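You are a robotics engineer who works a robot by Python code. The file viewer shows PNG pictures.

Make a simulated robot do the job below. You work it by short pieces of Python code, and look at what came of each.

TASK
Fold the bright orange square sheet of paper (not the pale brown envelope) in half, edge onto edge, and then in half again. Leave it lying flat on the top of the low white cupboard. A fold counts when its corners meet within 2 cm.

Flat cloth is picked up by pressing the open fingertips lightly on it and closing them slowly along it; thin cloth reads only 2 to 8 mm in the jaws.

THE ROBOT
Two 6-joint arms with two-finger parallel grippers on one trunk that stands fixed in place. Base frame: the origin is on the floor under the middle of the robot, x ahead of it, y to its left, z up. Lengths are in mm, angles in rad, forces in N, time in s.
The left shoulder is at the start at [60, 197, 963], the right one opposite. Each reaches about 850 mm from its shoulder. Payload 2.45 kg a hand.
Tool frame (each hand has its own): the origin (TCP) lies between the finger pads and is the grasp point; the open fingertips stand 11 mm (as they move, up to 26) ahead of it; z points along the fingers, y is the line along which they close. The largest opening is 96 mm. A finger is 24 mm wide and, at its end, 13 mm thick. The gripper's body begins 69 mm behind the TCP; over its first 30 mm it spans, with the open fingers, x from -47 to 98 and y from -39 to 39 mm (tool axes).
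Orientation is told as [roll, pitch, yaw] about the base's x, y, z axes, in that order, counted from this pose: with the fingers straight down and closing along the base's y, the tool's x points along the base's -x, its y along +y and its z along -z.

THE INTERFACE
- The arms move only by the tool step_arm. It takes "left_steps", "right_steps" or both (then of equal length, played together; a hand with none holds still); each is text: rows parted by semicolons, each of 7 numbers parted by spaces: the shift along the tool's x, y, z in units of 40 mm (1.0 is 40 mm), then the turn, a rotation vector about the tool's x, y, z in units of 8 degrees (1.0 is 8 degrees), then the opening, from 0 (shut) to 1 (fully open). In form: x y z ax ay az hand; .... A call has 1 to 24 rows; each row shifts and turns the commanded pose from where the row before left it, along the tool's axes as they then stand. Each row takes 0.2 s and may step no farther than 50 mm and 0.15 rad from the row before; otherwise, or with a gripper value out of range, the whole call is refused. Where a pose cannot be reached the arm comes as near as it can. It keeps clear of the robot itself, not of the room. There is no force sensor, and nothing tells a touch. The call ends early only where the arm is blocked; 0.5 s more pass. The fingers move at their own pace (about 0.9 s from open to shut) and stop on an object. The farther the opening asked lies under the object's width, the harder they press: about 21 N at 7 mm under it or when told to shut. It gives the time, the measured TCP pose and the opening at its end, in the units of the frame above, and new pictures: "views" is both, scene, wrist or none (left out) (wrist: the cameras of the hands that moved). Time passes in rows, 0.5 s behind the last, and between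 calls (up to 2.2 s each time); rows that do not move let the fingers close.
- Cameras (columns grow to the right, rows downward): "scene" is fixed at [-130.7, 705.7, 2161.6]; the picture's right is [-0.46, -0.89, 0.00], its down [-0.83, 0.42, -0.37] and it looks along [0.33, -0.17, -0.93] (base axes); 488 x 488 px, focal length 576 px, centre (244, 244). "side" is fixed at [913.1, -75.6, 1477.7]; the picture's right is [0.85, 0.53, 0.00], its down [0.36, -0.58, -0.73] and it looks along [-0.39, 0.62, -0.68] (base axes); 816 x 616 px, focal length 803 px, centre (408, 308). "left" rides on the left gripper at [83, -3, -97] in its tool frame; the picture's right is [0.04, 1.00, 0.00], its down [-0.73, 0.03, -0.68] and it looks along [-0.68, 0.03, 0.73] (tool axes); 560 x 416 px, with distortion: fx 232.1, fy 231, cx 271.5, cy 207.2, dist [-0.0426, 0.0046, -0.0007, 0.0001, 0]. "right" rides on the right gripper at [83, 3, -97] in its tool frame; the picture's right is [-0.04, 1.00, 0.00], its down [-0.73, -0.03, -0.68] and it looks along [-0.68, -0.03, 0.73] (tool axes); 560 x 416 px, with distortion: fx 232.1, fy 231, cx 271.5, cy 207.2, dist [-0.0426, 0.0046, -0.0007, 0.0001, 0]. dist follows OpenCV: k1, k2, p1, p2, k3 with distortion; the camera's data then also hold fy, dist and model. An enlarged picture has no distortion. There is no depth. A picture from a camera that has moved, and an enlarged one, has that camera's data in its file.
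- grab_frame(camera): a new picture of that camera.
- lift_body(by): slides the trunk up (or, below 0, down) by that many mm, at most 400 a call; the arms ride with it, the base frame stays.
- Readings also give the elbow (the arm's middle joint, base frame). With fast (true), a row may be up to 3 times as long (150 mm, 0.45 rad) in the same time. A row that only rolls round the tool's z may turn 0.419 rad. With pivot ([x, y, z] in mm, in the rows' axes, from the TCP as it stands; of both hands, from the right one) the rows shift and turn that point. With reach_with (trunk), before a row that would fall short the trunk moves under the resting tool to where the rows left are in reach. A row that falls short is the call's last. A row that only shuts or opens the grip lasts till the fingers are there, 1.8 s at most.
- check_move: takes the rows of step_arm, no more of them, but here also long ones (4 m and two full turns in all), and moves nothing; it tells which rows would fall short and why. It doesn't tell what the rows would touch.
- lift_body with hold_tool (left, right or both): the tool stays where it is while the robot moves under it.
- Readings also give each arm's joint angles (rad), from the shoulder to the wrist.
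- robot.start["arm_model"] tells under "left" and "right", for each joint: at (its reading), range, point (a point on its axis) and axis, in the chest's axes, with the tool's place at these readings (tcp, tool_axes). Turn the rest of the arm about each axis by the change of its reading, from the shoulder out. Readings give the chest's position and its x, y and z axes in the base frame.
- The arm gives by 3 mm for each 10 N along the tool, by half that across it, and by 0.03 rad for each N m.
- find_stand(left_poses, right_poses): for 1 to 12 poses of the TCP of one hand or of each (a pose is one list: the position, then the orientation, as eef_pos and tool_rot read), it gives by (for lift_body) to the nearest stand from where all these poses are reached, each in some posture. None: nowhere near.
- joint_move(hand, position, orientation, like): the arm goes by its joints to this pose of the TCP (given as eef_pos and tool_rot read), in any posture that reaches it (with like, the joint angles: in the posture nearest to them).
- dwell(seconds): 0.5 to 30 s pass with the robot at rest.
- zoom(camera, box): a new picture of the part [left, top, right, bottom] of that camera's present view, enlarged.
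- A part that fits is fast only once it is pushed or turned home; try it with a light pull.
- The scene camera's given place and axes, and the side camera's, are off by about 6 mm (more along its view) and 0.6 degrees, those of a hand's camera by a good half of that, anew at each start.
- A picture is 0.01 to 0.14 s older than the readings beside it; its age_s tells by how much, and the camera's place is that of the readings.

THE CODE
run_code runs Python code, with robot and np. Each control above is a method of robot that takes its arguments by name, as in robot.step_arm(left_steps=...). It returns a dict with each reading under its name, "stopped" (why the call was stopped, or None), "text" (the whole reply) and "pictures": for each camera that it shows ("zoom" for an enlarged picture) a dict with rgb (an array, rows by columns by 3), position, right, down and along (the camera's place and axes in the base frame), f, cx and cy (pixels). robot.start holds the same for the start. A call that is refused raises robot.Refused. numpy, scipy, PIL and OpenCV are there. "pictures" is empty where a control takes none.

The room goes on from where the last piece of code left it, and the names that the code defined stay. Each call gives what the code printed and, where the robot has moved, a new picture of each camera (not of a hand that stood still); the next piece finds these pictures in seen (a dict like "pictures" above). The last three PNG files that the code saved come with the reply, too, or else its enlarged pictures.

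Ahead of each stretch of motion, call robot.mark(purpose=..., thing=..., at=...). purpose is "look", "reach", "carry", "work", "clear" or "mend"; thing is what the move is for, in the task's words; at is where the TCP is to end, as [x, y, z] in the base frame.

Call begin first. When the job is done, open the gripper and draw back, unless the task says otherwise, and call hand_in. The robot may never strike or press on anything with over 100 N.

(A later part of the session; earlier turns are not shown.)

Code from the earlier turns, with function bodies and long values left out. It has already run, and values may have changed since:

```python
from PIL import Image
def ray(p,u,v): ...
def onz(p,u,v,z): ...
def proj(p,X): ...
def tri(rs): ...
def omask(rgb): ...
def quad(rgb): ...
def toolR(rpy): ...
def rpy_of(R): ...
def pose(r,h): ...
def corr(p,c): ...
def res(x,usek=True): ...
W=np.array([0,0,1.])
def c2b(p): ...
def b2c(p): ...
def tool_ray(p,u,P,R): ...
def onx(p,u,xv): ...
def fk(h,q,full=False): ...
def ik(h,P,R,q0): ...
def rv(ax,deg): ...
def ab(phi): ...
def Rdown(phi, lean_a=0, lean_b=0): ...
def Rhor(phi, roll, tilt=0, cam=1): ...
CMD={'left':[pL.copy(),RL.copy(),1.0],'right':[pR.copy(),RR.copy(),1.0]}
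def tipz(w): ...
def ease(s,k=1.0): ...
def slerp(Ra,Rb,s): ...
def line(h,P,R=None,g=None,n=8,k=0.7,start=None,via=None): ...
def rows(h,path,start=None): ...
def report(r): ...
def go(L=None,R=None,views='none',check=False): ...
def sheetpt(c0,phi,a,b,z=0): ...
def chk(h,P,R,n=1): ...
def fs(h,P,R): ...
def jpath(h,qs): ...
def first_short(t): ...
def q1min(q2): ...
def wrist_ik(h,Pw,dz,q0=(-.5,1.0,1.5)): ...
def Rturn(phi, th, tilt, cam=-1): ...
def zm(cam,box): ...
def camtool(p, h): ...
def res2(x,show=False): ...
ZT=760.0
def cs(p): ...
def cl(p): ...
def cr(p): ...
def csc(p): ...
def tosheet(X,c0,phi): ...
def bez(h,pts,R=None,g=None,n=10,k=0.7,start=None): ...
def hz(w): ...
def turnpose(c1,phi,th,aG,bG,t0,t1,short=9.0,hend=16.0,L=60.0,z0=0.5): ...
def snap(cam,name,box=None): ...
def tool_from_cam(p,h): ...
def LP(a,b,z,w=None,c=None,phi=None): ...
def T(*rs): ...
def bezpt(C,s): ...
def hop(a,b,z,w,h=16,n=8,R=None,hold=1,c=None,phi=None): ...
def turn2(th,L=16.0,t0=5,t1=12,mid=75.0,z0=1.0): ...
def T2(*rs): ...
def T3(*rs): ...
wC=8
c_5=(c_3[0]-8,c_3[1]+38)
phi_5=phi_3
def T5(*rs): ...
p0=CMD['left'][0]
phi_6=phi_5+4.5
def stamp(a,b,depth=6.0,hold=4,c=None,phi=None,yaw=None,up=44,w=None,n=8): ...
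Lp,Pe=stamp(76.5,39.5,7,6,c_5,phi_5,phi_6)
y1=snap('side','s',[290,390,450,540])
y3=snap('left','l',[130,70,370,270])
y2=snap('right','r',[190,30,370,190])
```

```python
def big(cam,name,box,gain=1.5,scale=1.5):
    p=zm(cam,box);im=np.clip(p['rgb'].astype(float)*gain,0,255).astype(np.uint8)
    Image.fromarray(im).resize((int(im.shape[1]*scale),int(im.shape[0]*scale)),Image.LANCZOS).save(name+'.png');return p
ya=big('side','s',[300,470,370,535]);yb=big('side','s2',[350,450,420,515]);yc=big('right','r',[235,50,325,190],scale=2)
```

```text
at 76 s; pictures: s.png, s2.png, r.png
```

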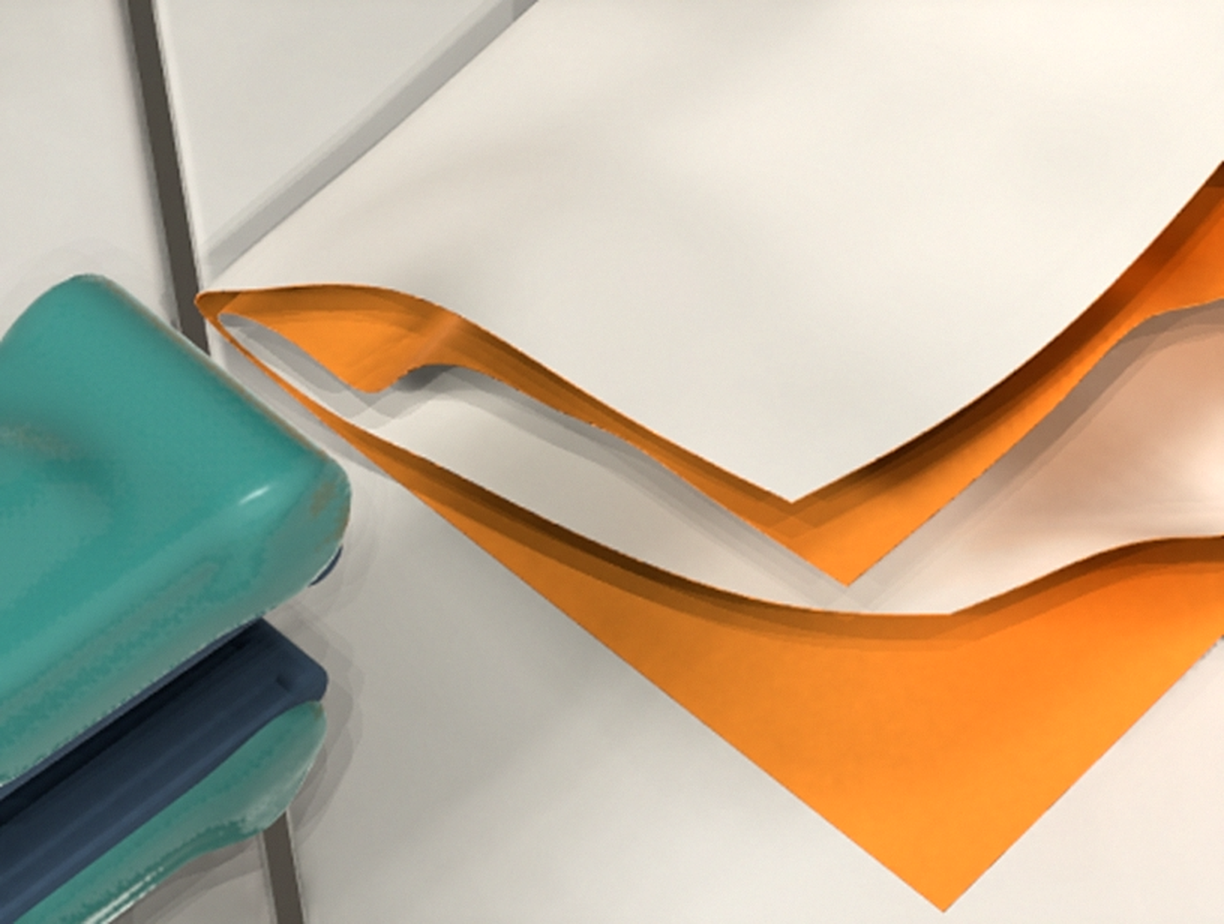

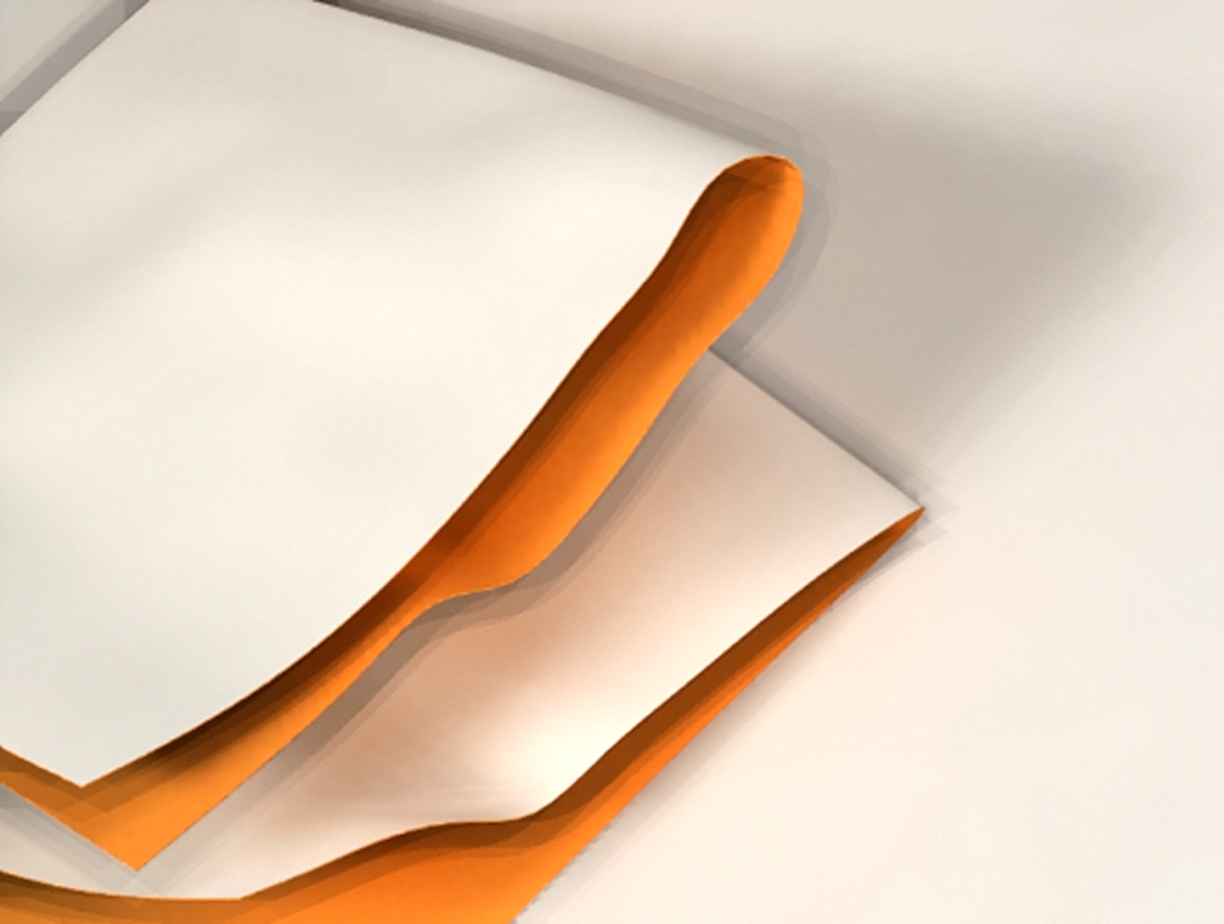

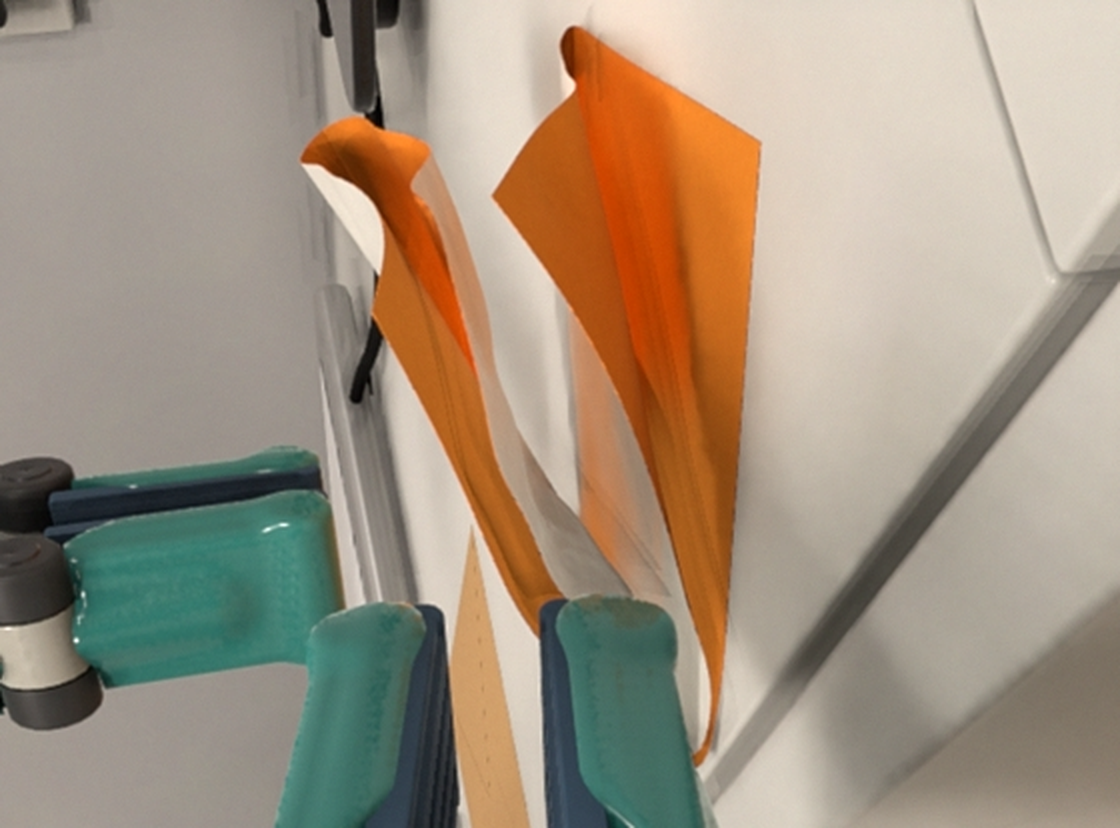

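```python
ya=big('side','s',[335,435,415,495]);yb=big('scene','sc',[225,120,285,175],scale=2);yc=big('left','l',[160,105,300,250],scale=2)
```

```text
at 76 s; pictures: s.png, sc.png, l.png
```

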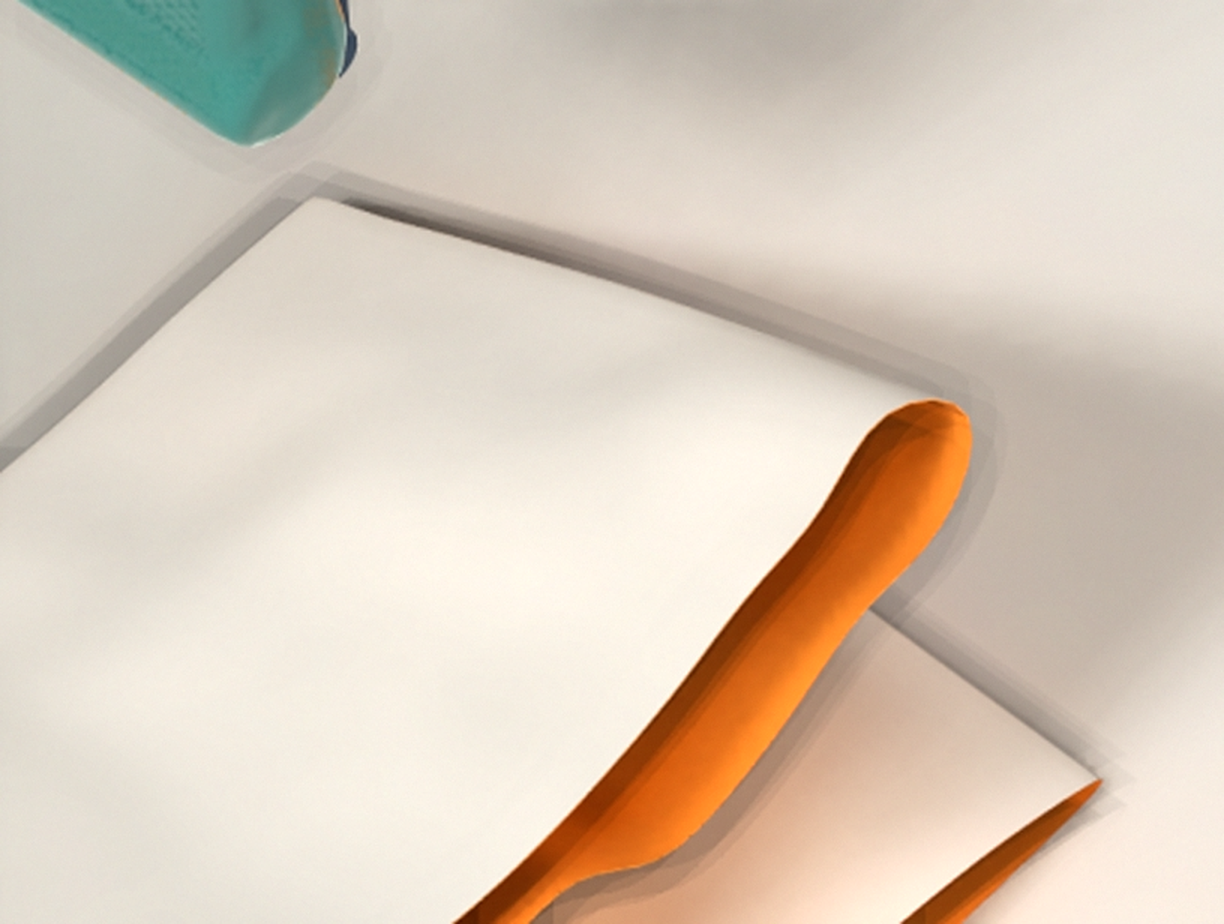

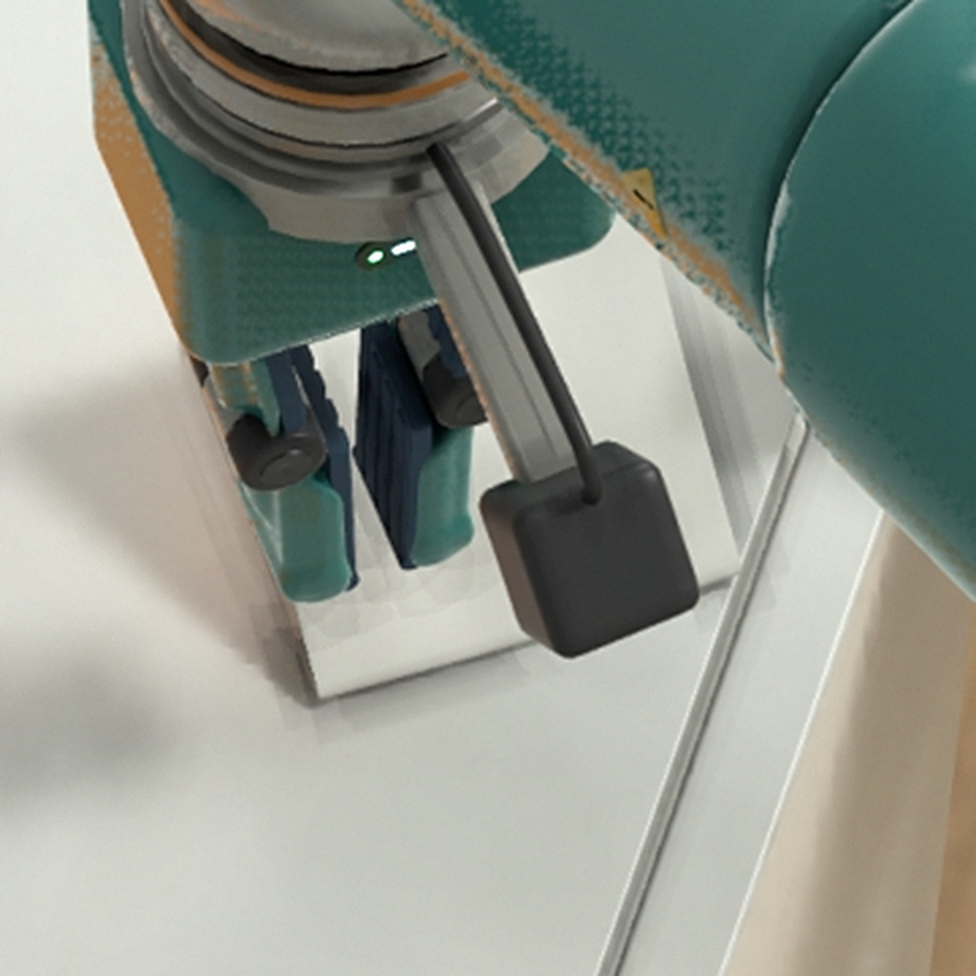

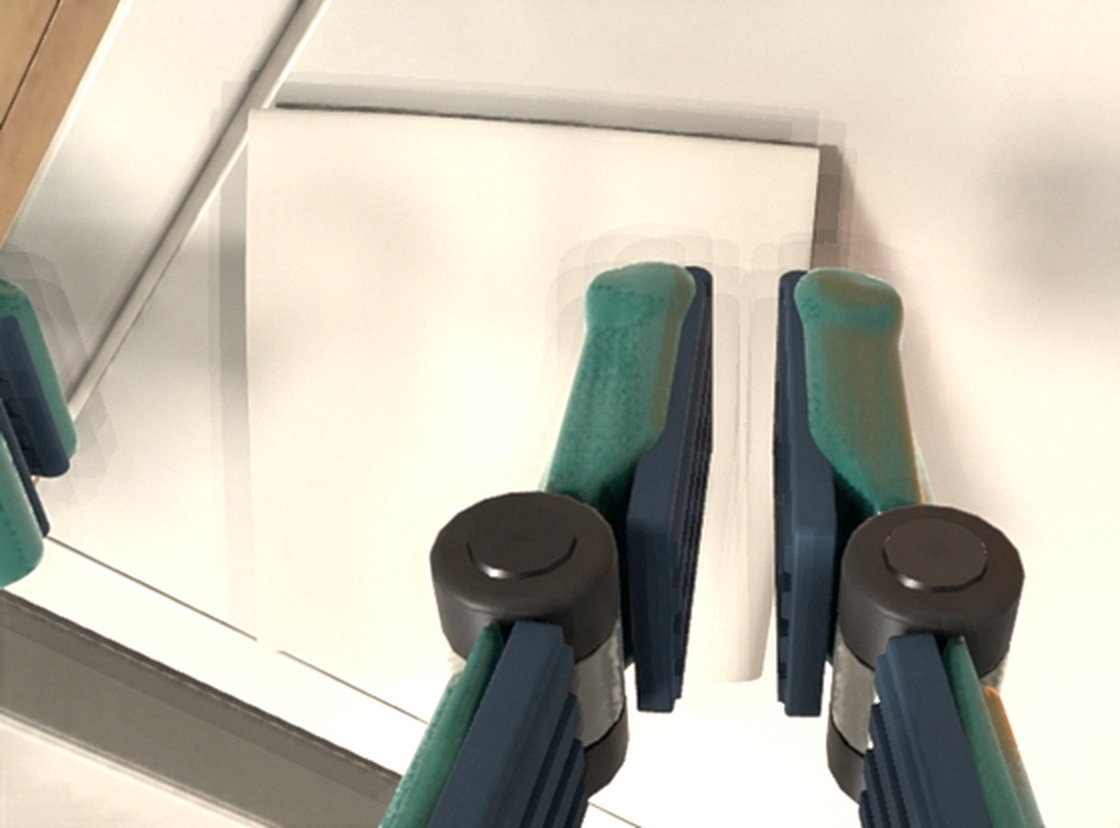

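```python
F_=onz(cs(y1),145,415,ZT+3.4);Vx=onz(cs(y1),349,237,ZT+3.5)
def packet(F_,Vx):
    f,v=b2c(F_),b2c(Vx);d_=v-f;return (f[0],f[1]),np.degrees(np.arctan2(-d_[0],d_[1])),np.linalg.norm(d_[:2])
c_7,phi_7,ln=packet(F_,Vx);print(c_7,phi_7,ln)
Lp,Pe=stamp(8.5,11,7,4,c_7,phi_7,phi_7,n=9)
robot.mark(purpose='work',thing='second fold of the orange sheet',at=[float(v) for v in Pe])
r27=go(Lp[:13])
y1p=snap('side','s0',[290,390,450,540]);y2p=snap('right','r0',[190,30,370,190])
```

```text
(np.float64(-114.91359984841787), np.float64(19.01144470183259)) 35.60988660140932 74.53036580609188
left tcp [-114.06   32.38   26.7 ] err [ 0.35 -0.52  6.55] rot err [0.41 0.01 0.24] w 7.0 tip [-114.06   32.56    0.89] q [ 0.14  0.8   0.    1.38 -0.44  0.96 -0.04]
right tcp [-59.71  -4.25  40.2 ] err [0.37 0.69 0.51] rot err [ 0.32  0.02 -0.17] w 9.1 tip [-74.42  16.38  34.94] q [-0.31  1.34  0.    1.24  1.66  0.85  2.17]
t 78.9 stopped None chest [1.1, -0.4, 962.0]
at 79 s; pictures: scene, left, side, s0.png, r0.png
```

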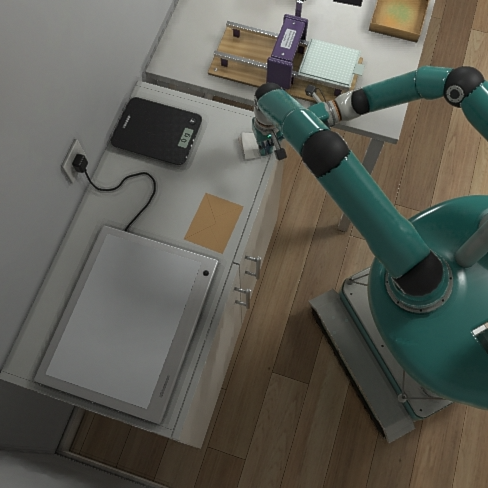

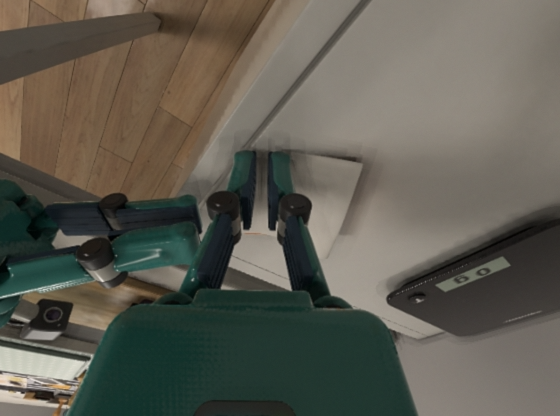

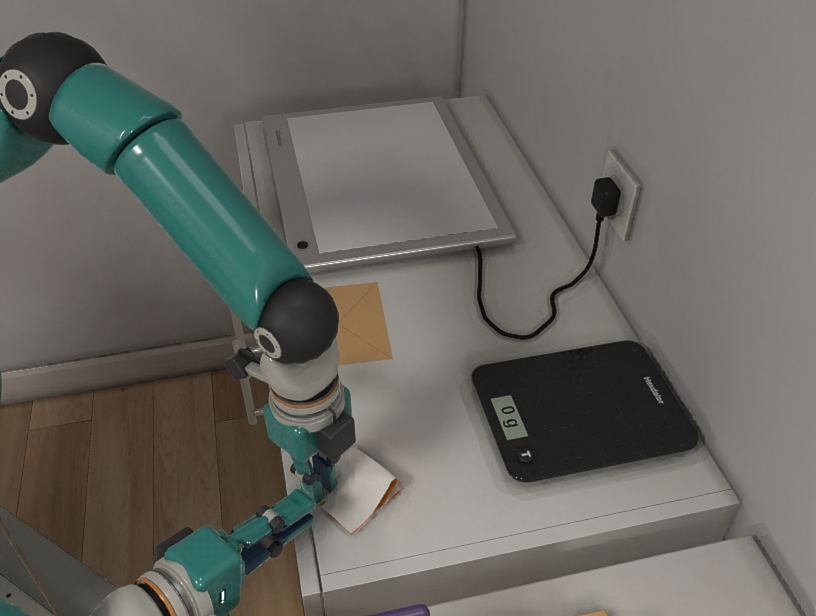

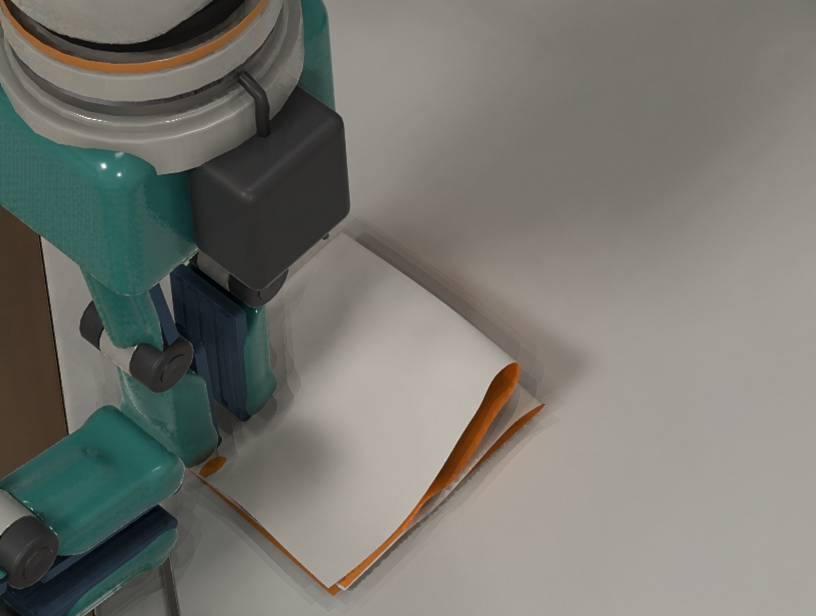

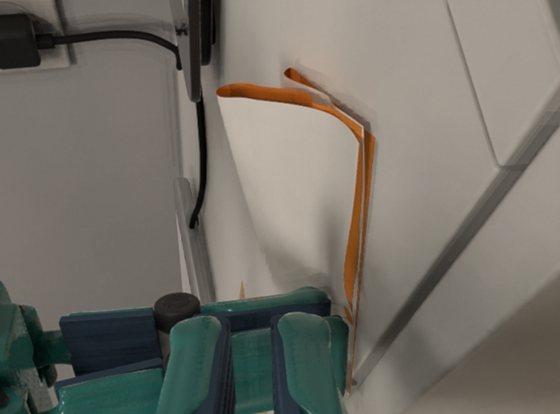

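```python
robot.mark(purpose='clear',thing='folded orange sheet',at=[float(v) for v in Lp[-1][0]])
r28=go(Lp[13:])
y1=snap('side','s',[290,390,450,540]);y3=snap('left','l',[200,70,440,270]);y2=snap('right','r',[190,30,370,190])
```

```text
left tcp [-114.55   32.31   71.6 ] err [-0.14 -0.59  0.45] rot err [0.06 0.11 0.18] w 7.0 tip [-114.6    32.34   45.79] q [ 0.11  0.73  0.    1.35 -0.41  1.06 -0.07]
right tcp [-60.48  -4.46  39.8 ] err [-0.41  0.48  0.11] rot err [ 0.18 -0.08 -0.11] w 9.1 tip [-75.21  16.14  34.46] q [-0.31  1.34  0.    1.24  1.66  0.85  2.17]
t 80.3 stopped None chest [0.2, 1.6, 962.4]
at 80 s; pictures: scene, left, side, s.png, l.png, r.png
```

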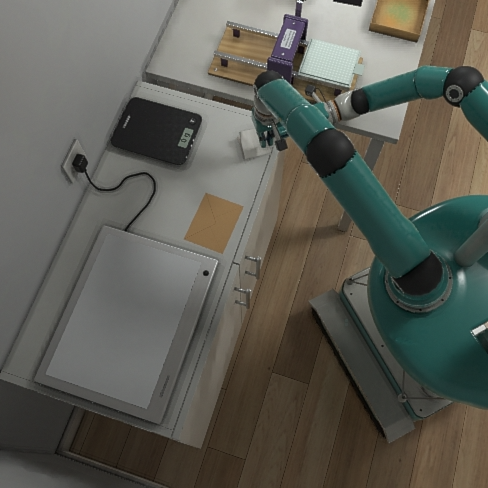

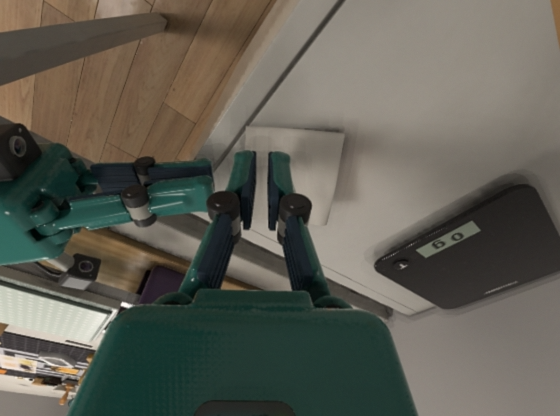

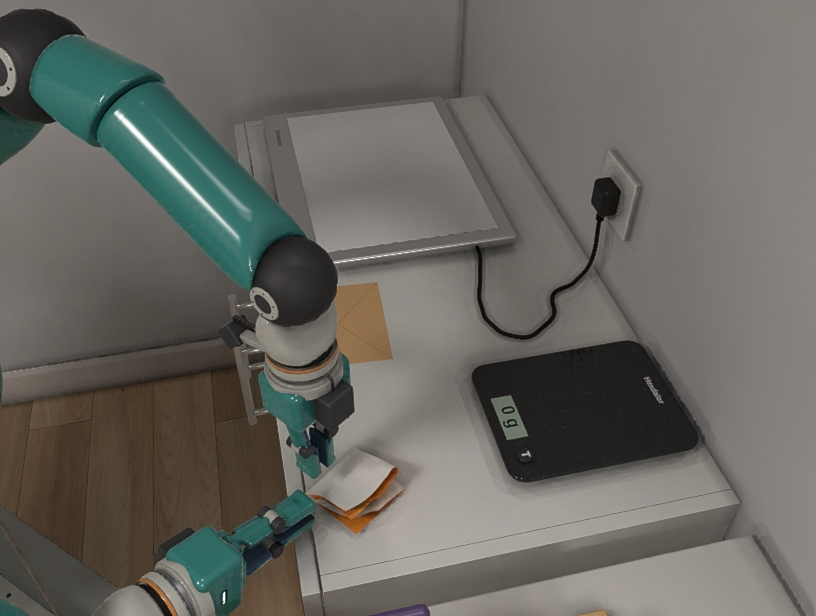

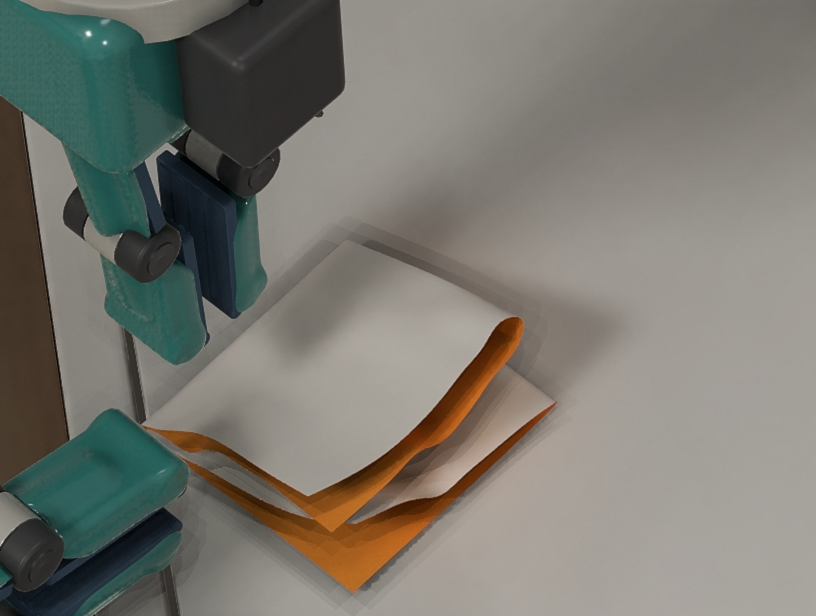

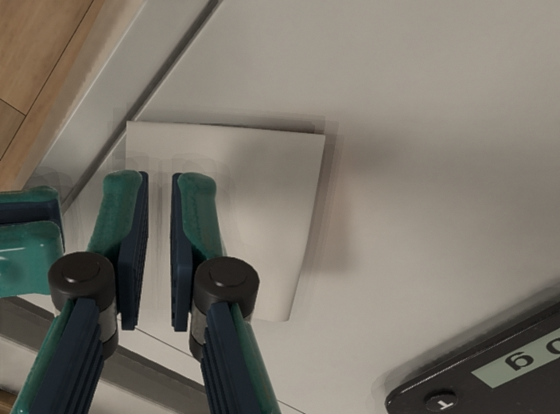

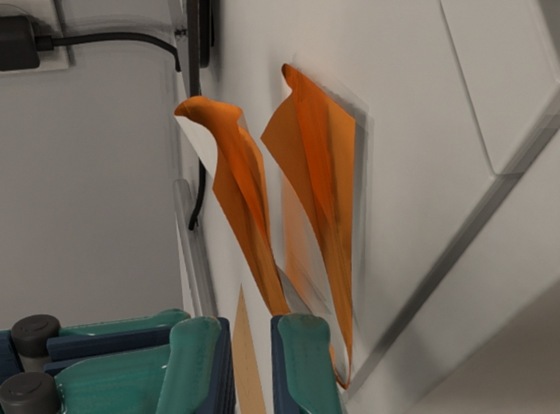

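```python
def T7(*rs):
    X,e_=tri(rs);return tosheet(X,c_7,phi_7),np.round(e_,1)
y1=snap('side','s',[290,390,450,540]);y2=snap('right','r',[190,30,370,190])
F_=tri([ray(cs(y1),141,426),ray(cl(y3),127,121)])[0];Vx=tri([ray(cs(y1),349,240),ray(cl(y3),325,134)])[0]
c_7,phi_7,ln=packet(F_,Vx);print(c_7,phi_7,ln)
print('low FR',T7(ray(cs(y1),355,593),ray(cr(y2),356,121)))
print('curl',T7(ray(cs(y1),352,523),ray(cr(y2),261,137)))
print('top',T7(ray(cs(y1),307,497),ray(cr(y2),213,190)))
print('top rear',T7(ray(cs(y1),520,318),ray(cr(y2),175,112)))
def iron(a,b,c,phi,yaw,w0,w1,depth=5.0,n=8,up=44,step=7):
    R=Rdown(yaw);Pe=LP(a,b,-depth,w0,c,phi);p0=CMD['left'][0];top=Pe+W*(up+depth)
    L_=bez('left',[np.r_[top[:2],max(p0[2],top[2])],Pe+W*22,Pe],R,n=n,k=0.8)
    for l in L_: l[2]=w0/96
    L_+=[L_[-1]]
    ws=np.linspace(w0,w1,int(round((w1-w0)/step))+1)[1:]
    for w in ws: L_.append([LP(a,b,-depth,w,c,phi),R,w/96])
    L_+=[L_[-1]]*2
    U_=line('left',LP(a,b,up,w1,c,phi),R,n=5,k=0.9,start=L_[-1])
    return L_,U_
Lp,Up=iron(7.5,38,c_7,phi_7,phi_7,8,64)
t=robot.check_move(left_steps=rows('left',Lp))['text'];print(t,len(Lp))
print('front finger back',b2c(sheetpt(c_7,phi_7,19.5,38-45)),'R tip',b2c(CMD['right'][0]+CMD['right'][1][:,2]*26),tosheet(CMD['right'][0]+CMD['right'][1][:,2]*26,c_7,phi_7))
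```

```text
(np.float64(-114.09260831621329), np.float64(17.118233067314875)) 35.158206545989586 75.1058294153193
low FR (array([75.25,  0.98,  3.59]), array([0.8, 0.8]))
curl (array([72.19,  5.21, 25.03]), array([0., 0.]))
top (array([64.92, -2.42, 37.94]), array([0.5, 0.5]))
top rear (array([66.88, 68.86, 38.65]), array([1.8, 1.8]))
every row is in reach 19
front finger back [-94.12  22.62   0.  ] R tip [-74.92  15.71  34.28] [ 31.22 -23.71  34.28]
at 80 s; pictures: scene, side, s.png, r.png
```

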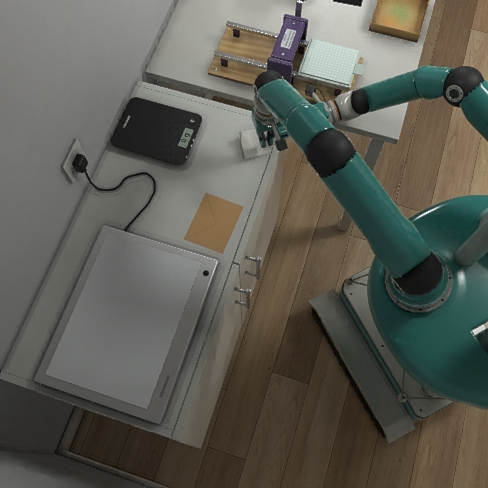

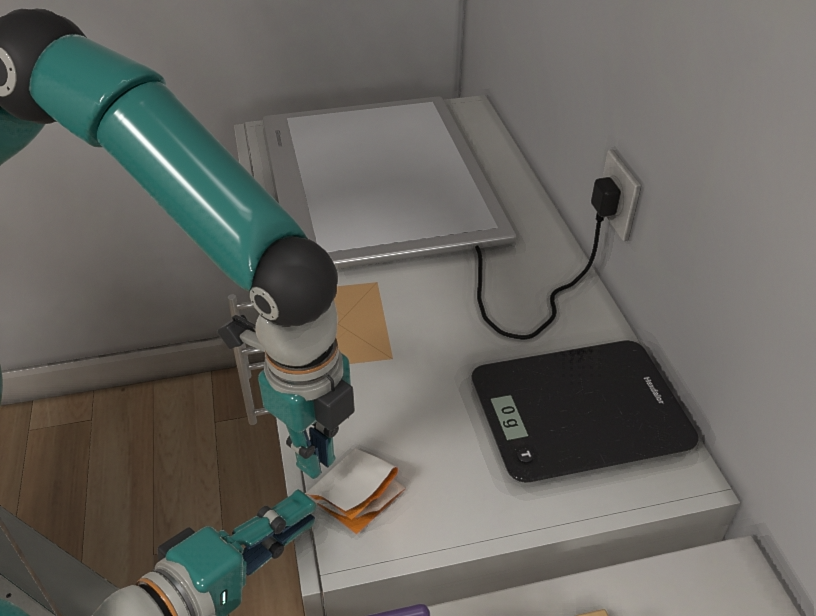

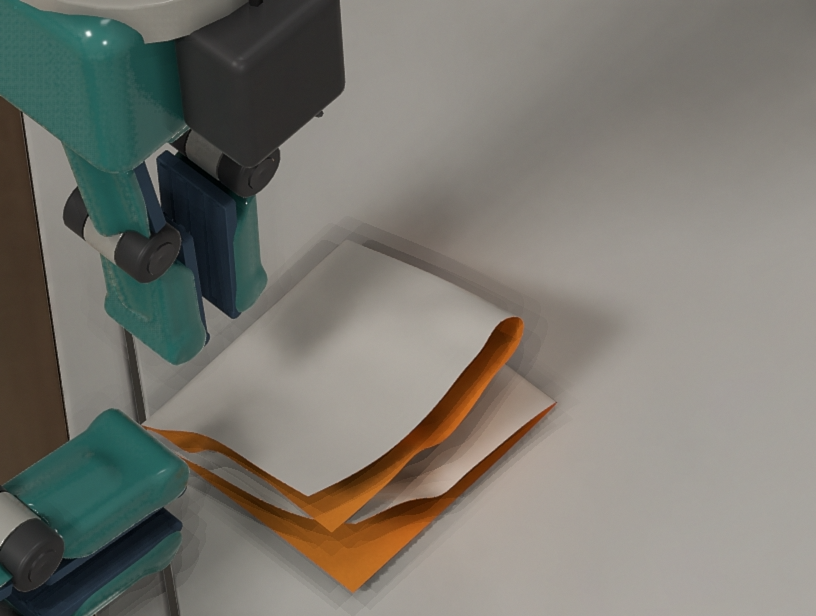

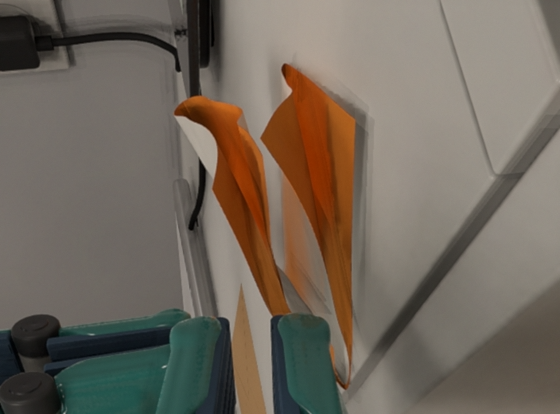

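```python
c_8=(c_7[0]-14,c_7[1]+20);phi_8=phi_7
La,_=iron(7.5,38,c_7,phi_7,phi_7,8,64,depth=4)
Lb,Up=iron(7.5,38,c_8,phi_8,phi_8,8,64,depth=5)
Lp=La[:8]+line('left',Lb[8][0],n=4,k=0.7,start=La[7])+Lb[9:]
t=robot.check_move(left_steps=rows('left',Lp))['text'];print(t,len(Lp))
if 'every row' in t:
    robot.mark(purpose='work',thing='second fold of the orange sheet',at=[float(v) for v in Lp[-1][0]])
    r29=go(Lp)
    y1=snap('side','s',[290,390,450,540]);y3=snap('left','l',[150,90,390,290]);y2=snap('right','r',[190,30,370,190])
```

```text
every row is in reach 22
left tcp [-143.65   71.49   19.9 ] err [ 0.19 -1.01  2.48] rot err [ 0.11 -0.06  0.24] w 65.5 tip [-143.63   71.53   -0.89] q [ 0.23  0.83  0.    1.28 -0.41  0.99 -0.17]
right tcp [-60.77  -4.89  40.1 ] err [-0.69  0.05  0.41] rot err [ 0.2   0.07 -0.17] w 9.1 tip [-75.49  15.74  34.81] q [-0.31  1.34  0.    1.24  1.66  0.85  2.17]
t 85.9 stopped None chest [-1.0, 0.3, 961.6]
at 86 s; pictures: scene, left, side, s.png, l.png, r.png
```

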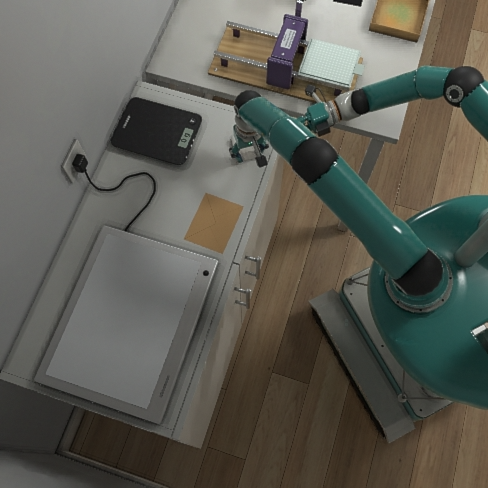

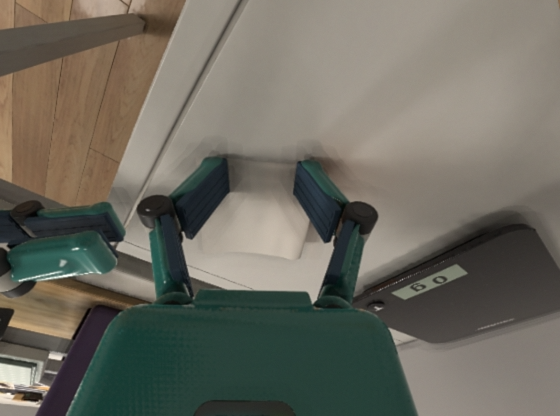

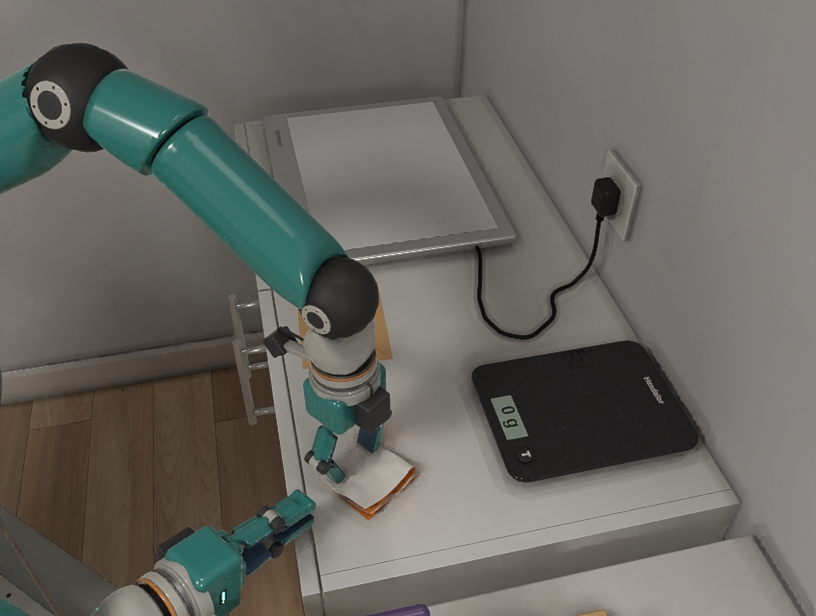

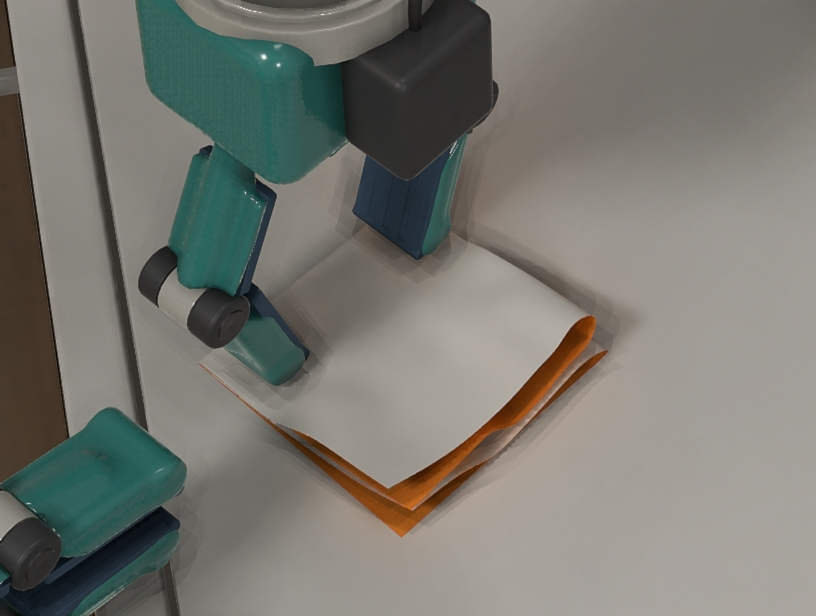

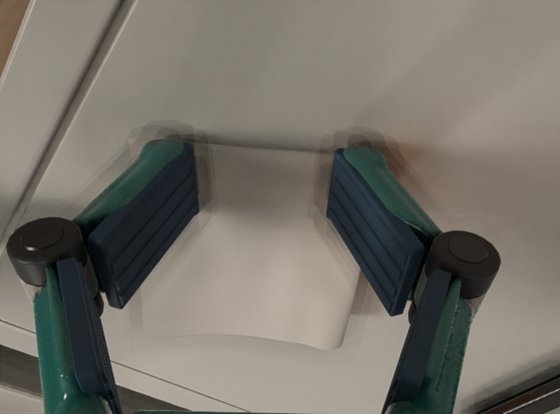

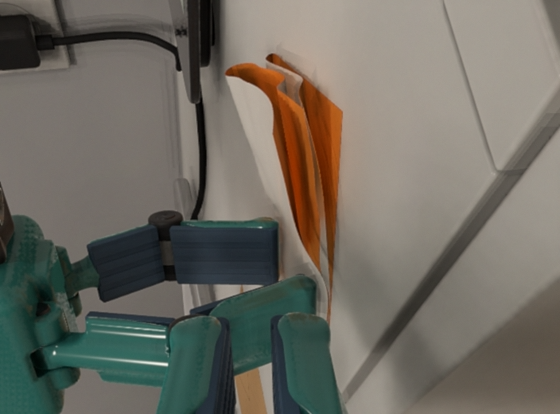

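```python
p0=CMD['left'][0];Rl=CMD['left'][1];g=CMD['left'][2]
Lp=[[p0+W*z,Rl,g] for z in (1.5,3,4.5,7,14,27,40,48,50)]
robot.mark(purpose='clear',thing='folded orange sheet',at=[float(v) for v in Lp[-1][0]])
r30=go(Lp)
y1=snap('side','s',[290,390,450,540]);y3=snap('left','l',[150,70,390,270]);y2=snap('right','r',[190,30,370,190])
```

```text
left tcp [-141.95   71.77   66.1 ] err [ 1.89 -0.74 -1.32] rot err [0.05 0.03 0.24] w 63.9 tip [-141.96   71.79   44.96] q [ 0.2   0.76  0.    1.24 -0.39  1.1  -0.19]
right tcp [-60.55  -4.53  39.8 ] err [-0.48  0.41  0.11] rot err [ 0.06 -0.03 -0.11] w 9.1 tip [-75.29  16.06  34.43] q [-0.31  1.34  0.    1.24  1.66  0.85  2.17]
t 88.1 stopped None chest [-0.5, 0.5, 961.6]
at 88 s; pictures: scene, left, side, s.png, l.png, r.png
```

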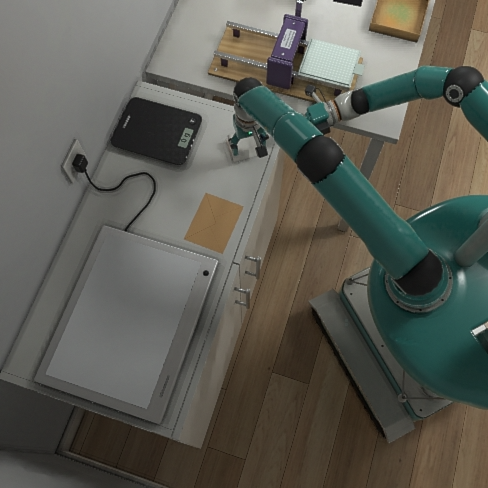

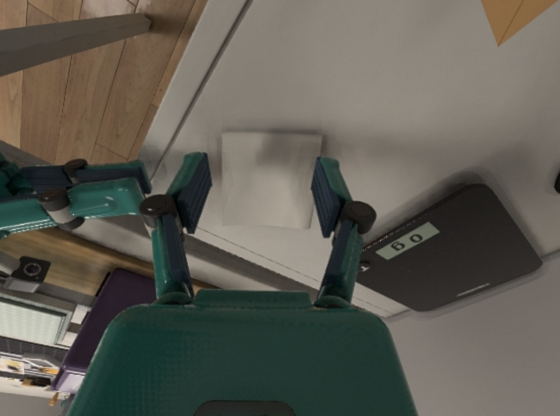

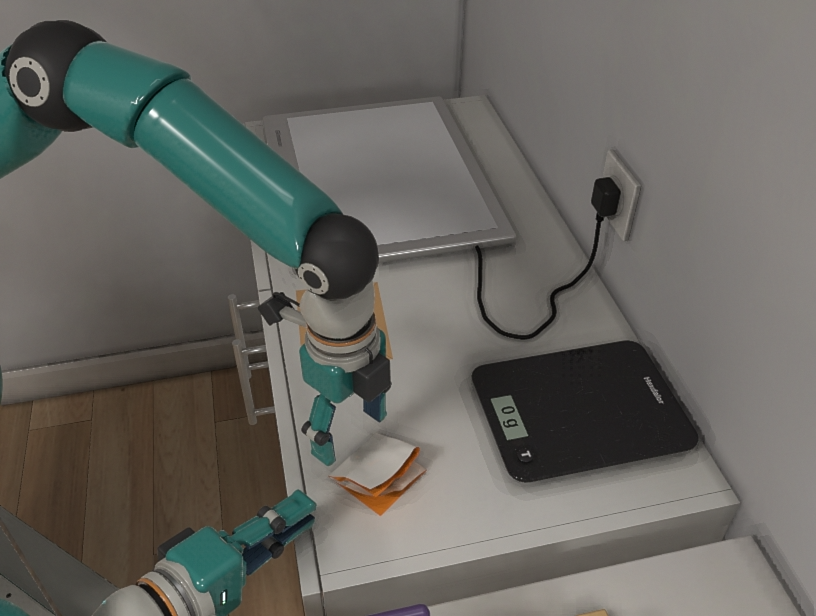

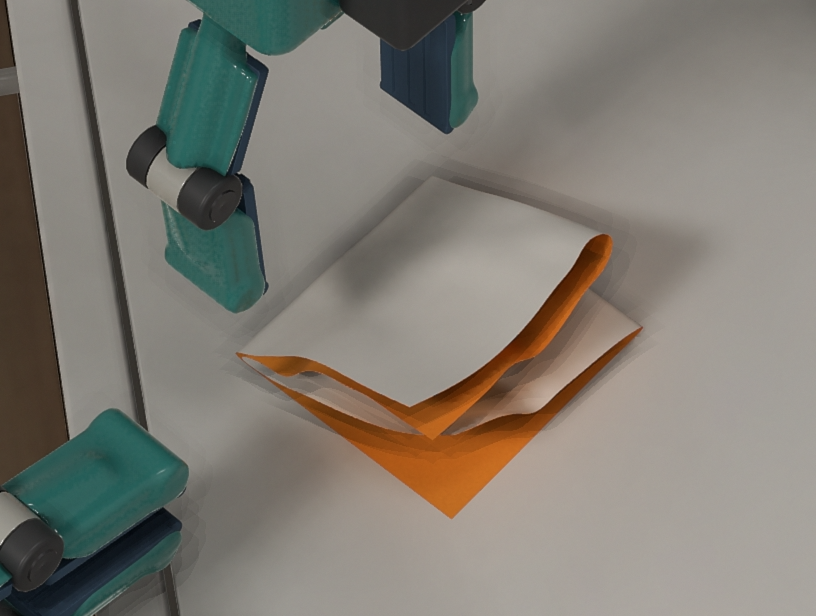

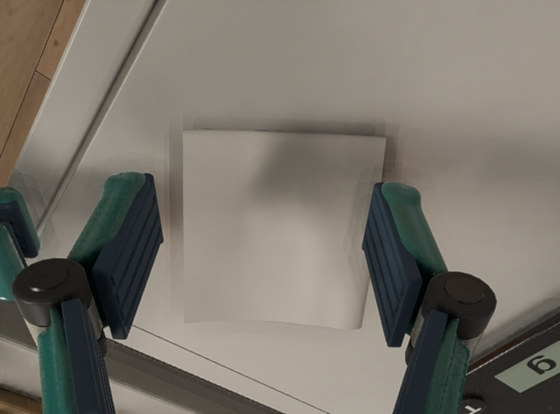

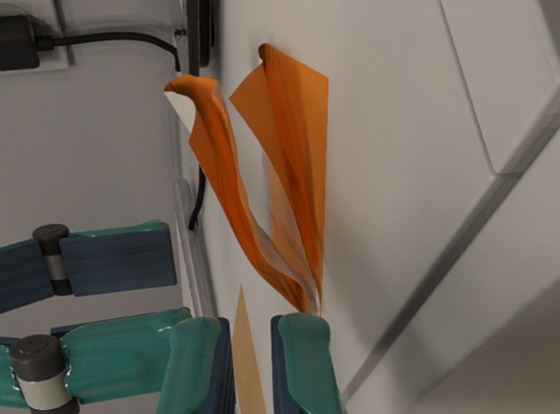

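```python
F_=tri([ray(cs(y1),236,353),ray(cl(y3),183,131)]);Vx=tri([ray(cs(y1),434,177),ray(cl(y3),386,137)]);print(F_,Vx)
c_7,phi_7,ln=packet(F_[0],Vx[0]);print(c_7,phi_7,ln)
print('low FR',T7(ray(cs(y1),451,519),ray(cr(y2),329,79)))
print('low rear',T7(ray(cs(y1),643,326),ray(cr(y2),262,43)))
print('curl',T7(ray(cs(y1),450,435),ray(cr(y2),229,98)))
print('top',T7(ray(cs(y1),410,407),ray(cr(y2),189,141),ray(cl(y3),184,321)))
print('top rear',T7(ray(cs(y1),607,235),ray(cr(y2),165,89),ray(cl(y3),358,328)))
A7,B7=ab(phi_7)
w0=62
Rq=Rdown(phi_7-90)
def pinchpose(aL,w,b,z): return sheetpt(c_7,phi_7,aL+w/2,b,z)+W*hz(w)
Pe=pinchpose(-7,w0,62,-1.8)
q,er=ik('left',Pe,Rq,r30['left_joint angles']);print(q,er,b2c(Pe),b2c(Pe+Rq@[98,0,-70]))
```

```text
(array([572.05, 310.75, 762.05]), [np.float64(0.3913015545329093), np.float64(0.3913015545329213)]) (array([583.57, 384.77, 762.63]), [np.float64(0.27495247706367965), np.float64(0.2749524770637007)])
(np.float64(-129.43044367031814), np.float64(44.93513725080316)) 36.002512743685465 74.91242821282997
low FR (array([73.87,  0.38,  0.35]), array([0.5, 0.5]))
low rear (array([73.6 , 75.04,  2.35]), array([0.5, 0.5]))
curl (array([70.25,  5.49, 26.73]), array([0.1, 0.1]))
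top (array([62.72, -0.68, 38.83]), array([0.4, 0.5, 0.3]))
top rear (array([64.3 , 69.42, 38.94]), array([1.5, 1.5, 0.3]))
[ 0.26  0.92  0.    1.05 -0.38  1.1  -1.83] 2.0367094840429718e-13 [-146.46  109.2    21.04] [-204.07  188.48   91.04]
at 88 s; pictures: none, as the robot has not moved
```

```python
w0=64;p0,Rl,g=CMD['left']
Pe=pinchpose(-9,w0,62,-1.6);Ptop=pinchpose(-15,w0,61,44)
Lp=[]
for i in range(1,13):
    s=ease(i/12,0.15);Lp.append([bezpt([p0,p0+W*14,Ptop+W*16,Ptop],s),slerp(Rl,Rq,s),g])
for da,z in ((-15,35),(-13.5,26),(-11.5,17),(-10,9),(-9.2,3),(-9,-0.5),(-9,-1.6)): Lp.append([pinchpose(da,w0,62,z),Rq,g])
t=robot.check_move(left_steps=rows('left',Lp))['text'];print(t,len(Lp))
if 'every row' in t:
    robot.mark(purpose='mend',thing='second fold of the orange sheet, which springs open',at=[float(v) for v in Pe])
    r31=go(Lp)
    y1=snap('side','s',[300,390,460,540]);y3=snap('left','l',[160,110,380,290]);y2=snap('right','r',[190,30,370,190])
```

```text
every row is in reach 19
left tcp [-145.74  109.04   21.9 ] err [1.53 0.43 1.08] rot err [ 0.31 -0.13 -0.11] w 64.9 tip [-145.69  109.16    0.98] q [ 0.26  0.91  0.    1.07 -0.38  1.1  -1.82]
right tcp [-60.56  -4.82  39.9 ] err [-0.48  0.12  0.21] rot err [ 0.2   0.07 -0.17] w 9.1 tip [-75.28  15.81  34.61] q [-0.31  1.34  0.    1.24  1.66  0.85  2.17]
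t 92.1 stopped None chest [-0.8, 0.3, 961.6]
at 92 s; pictures: scene, left, side, s.png, l.png, r.png
```

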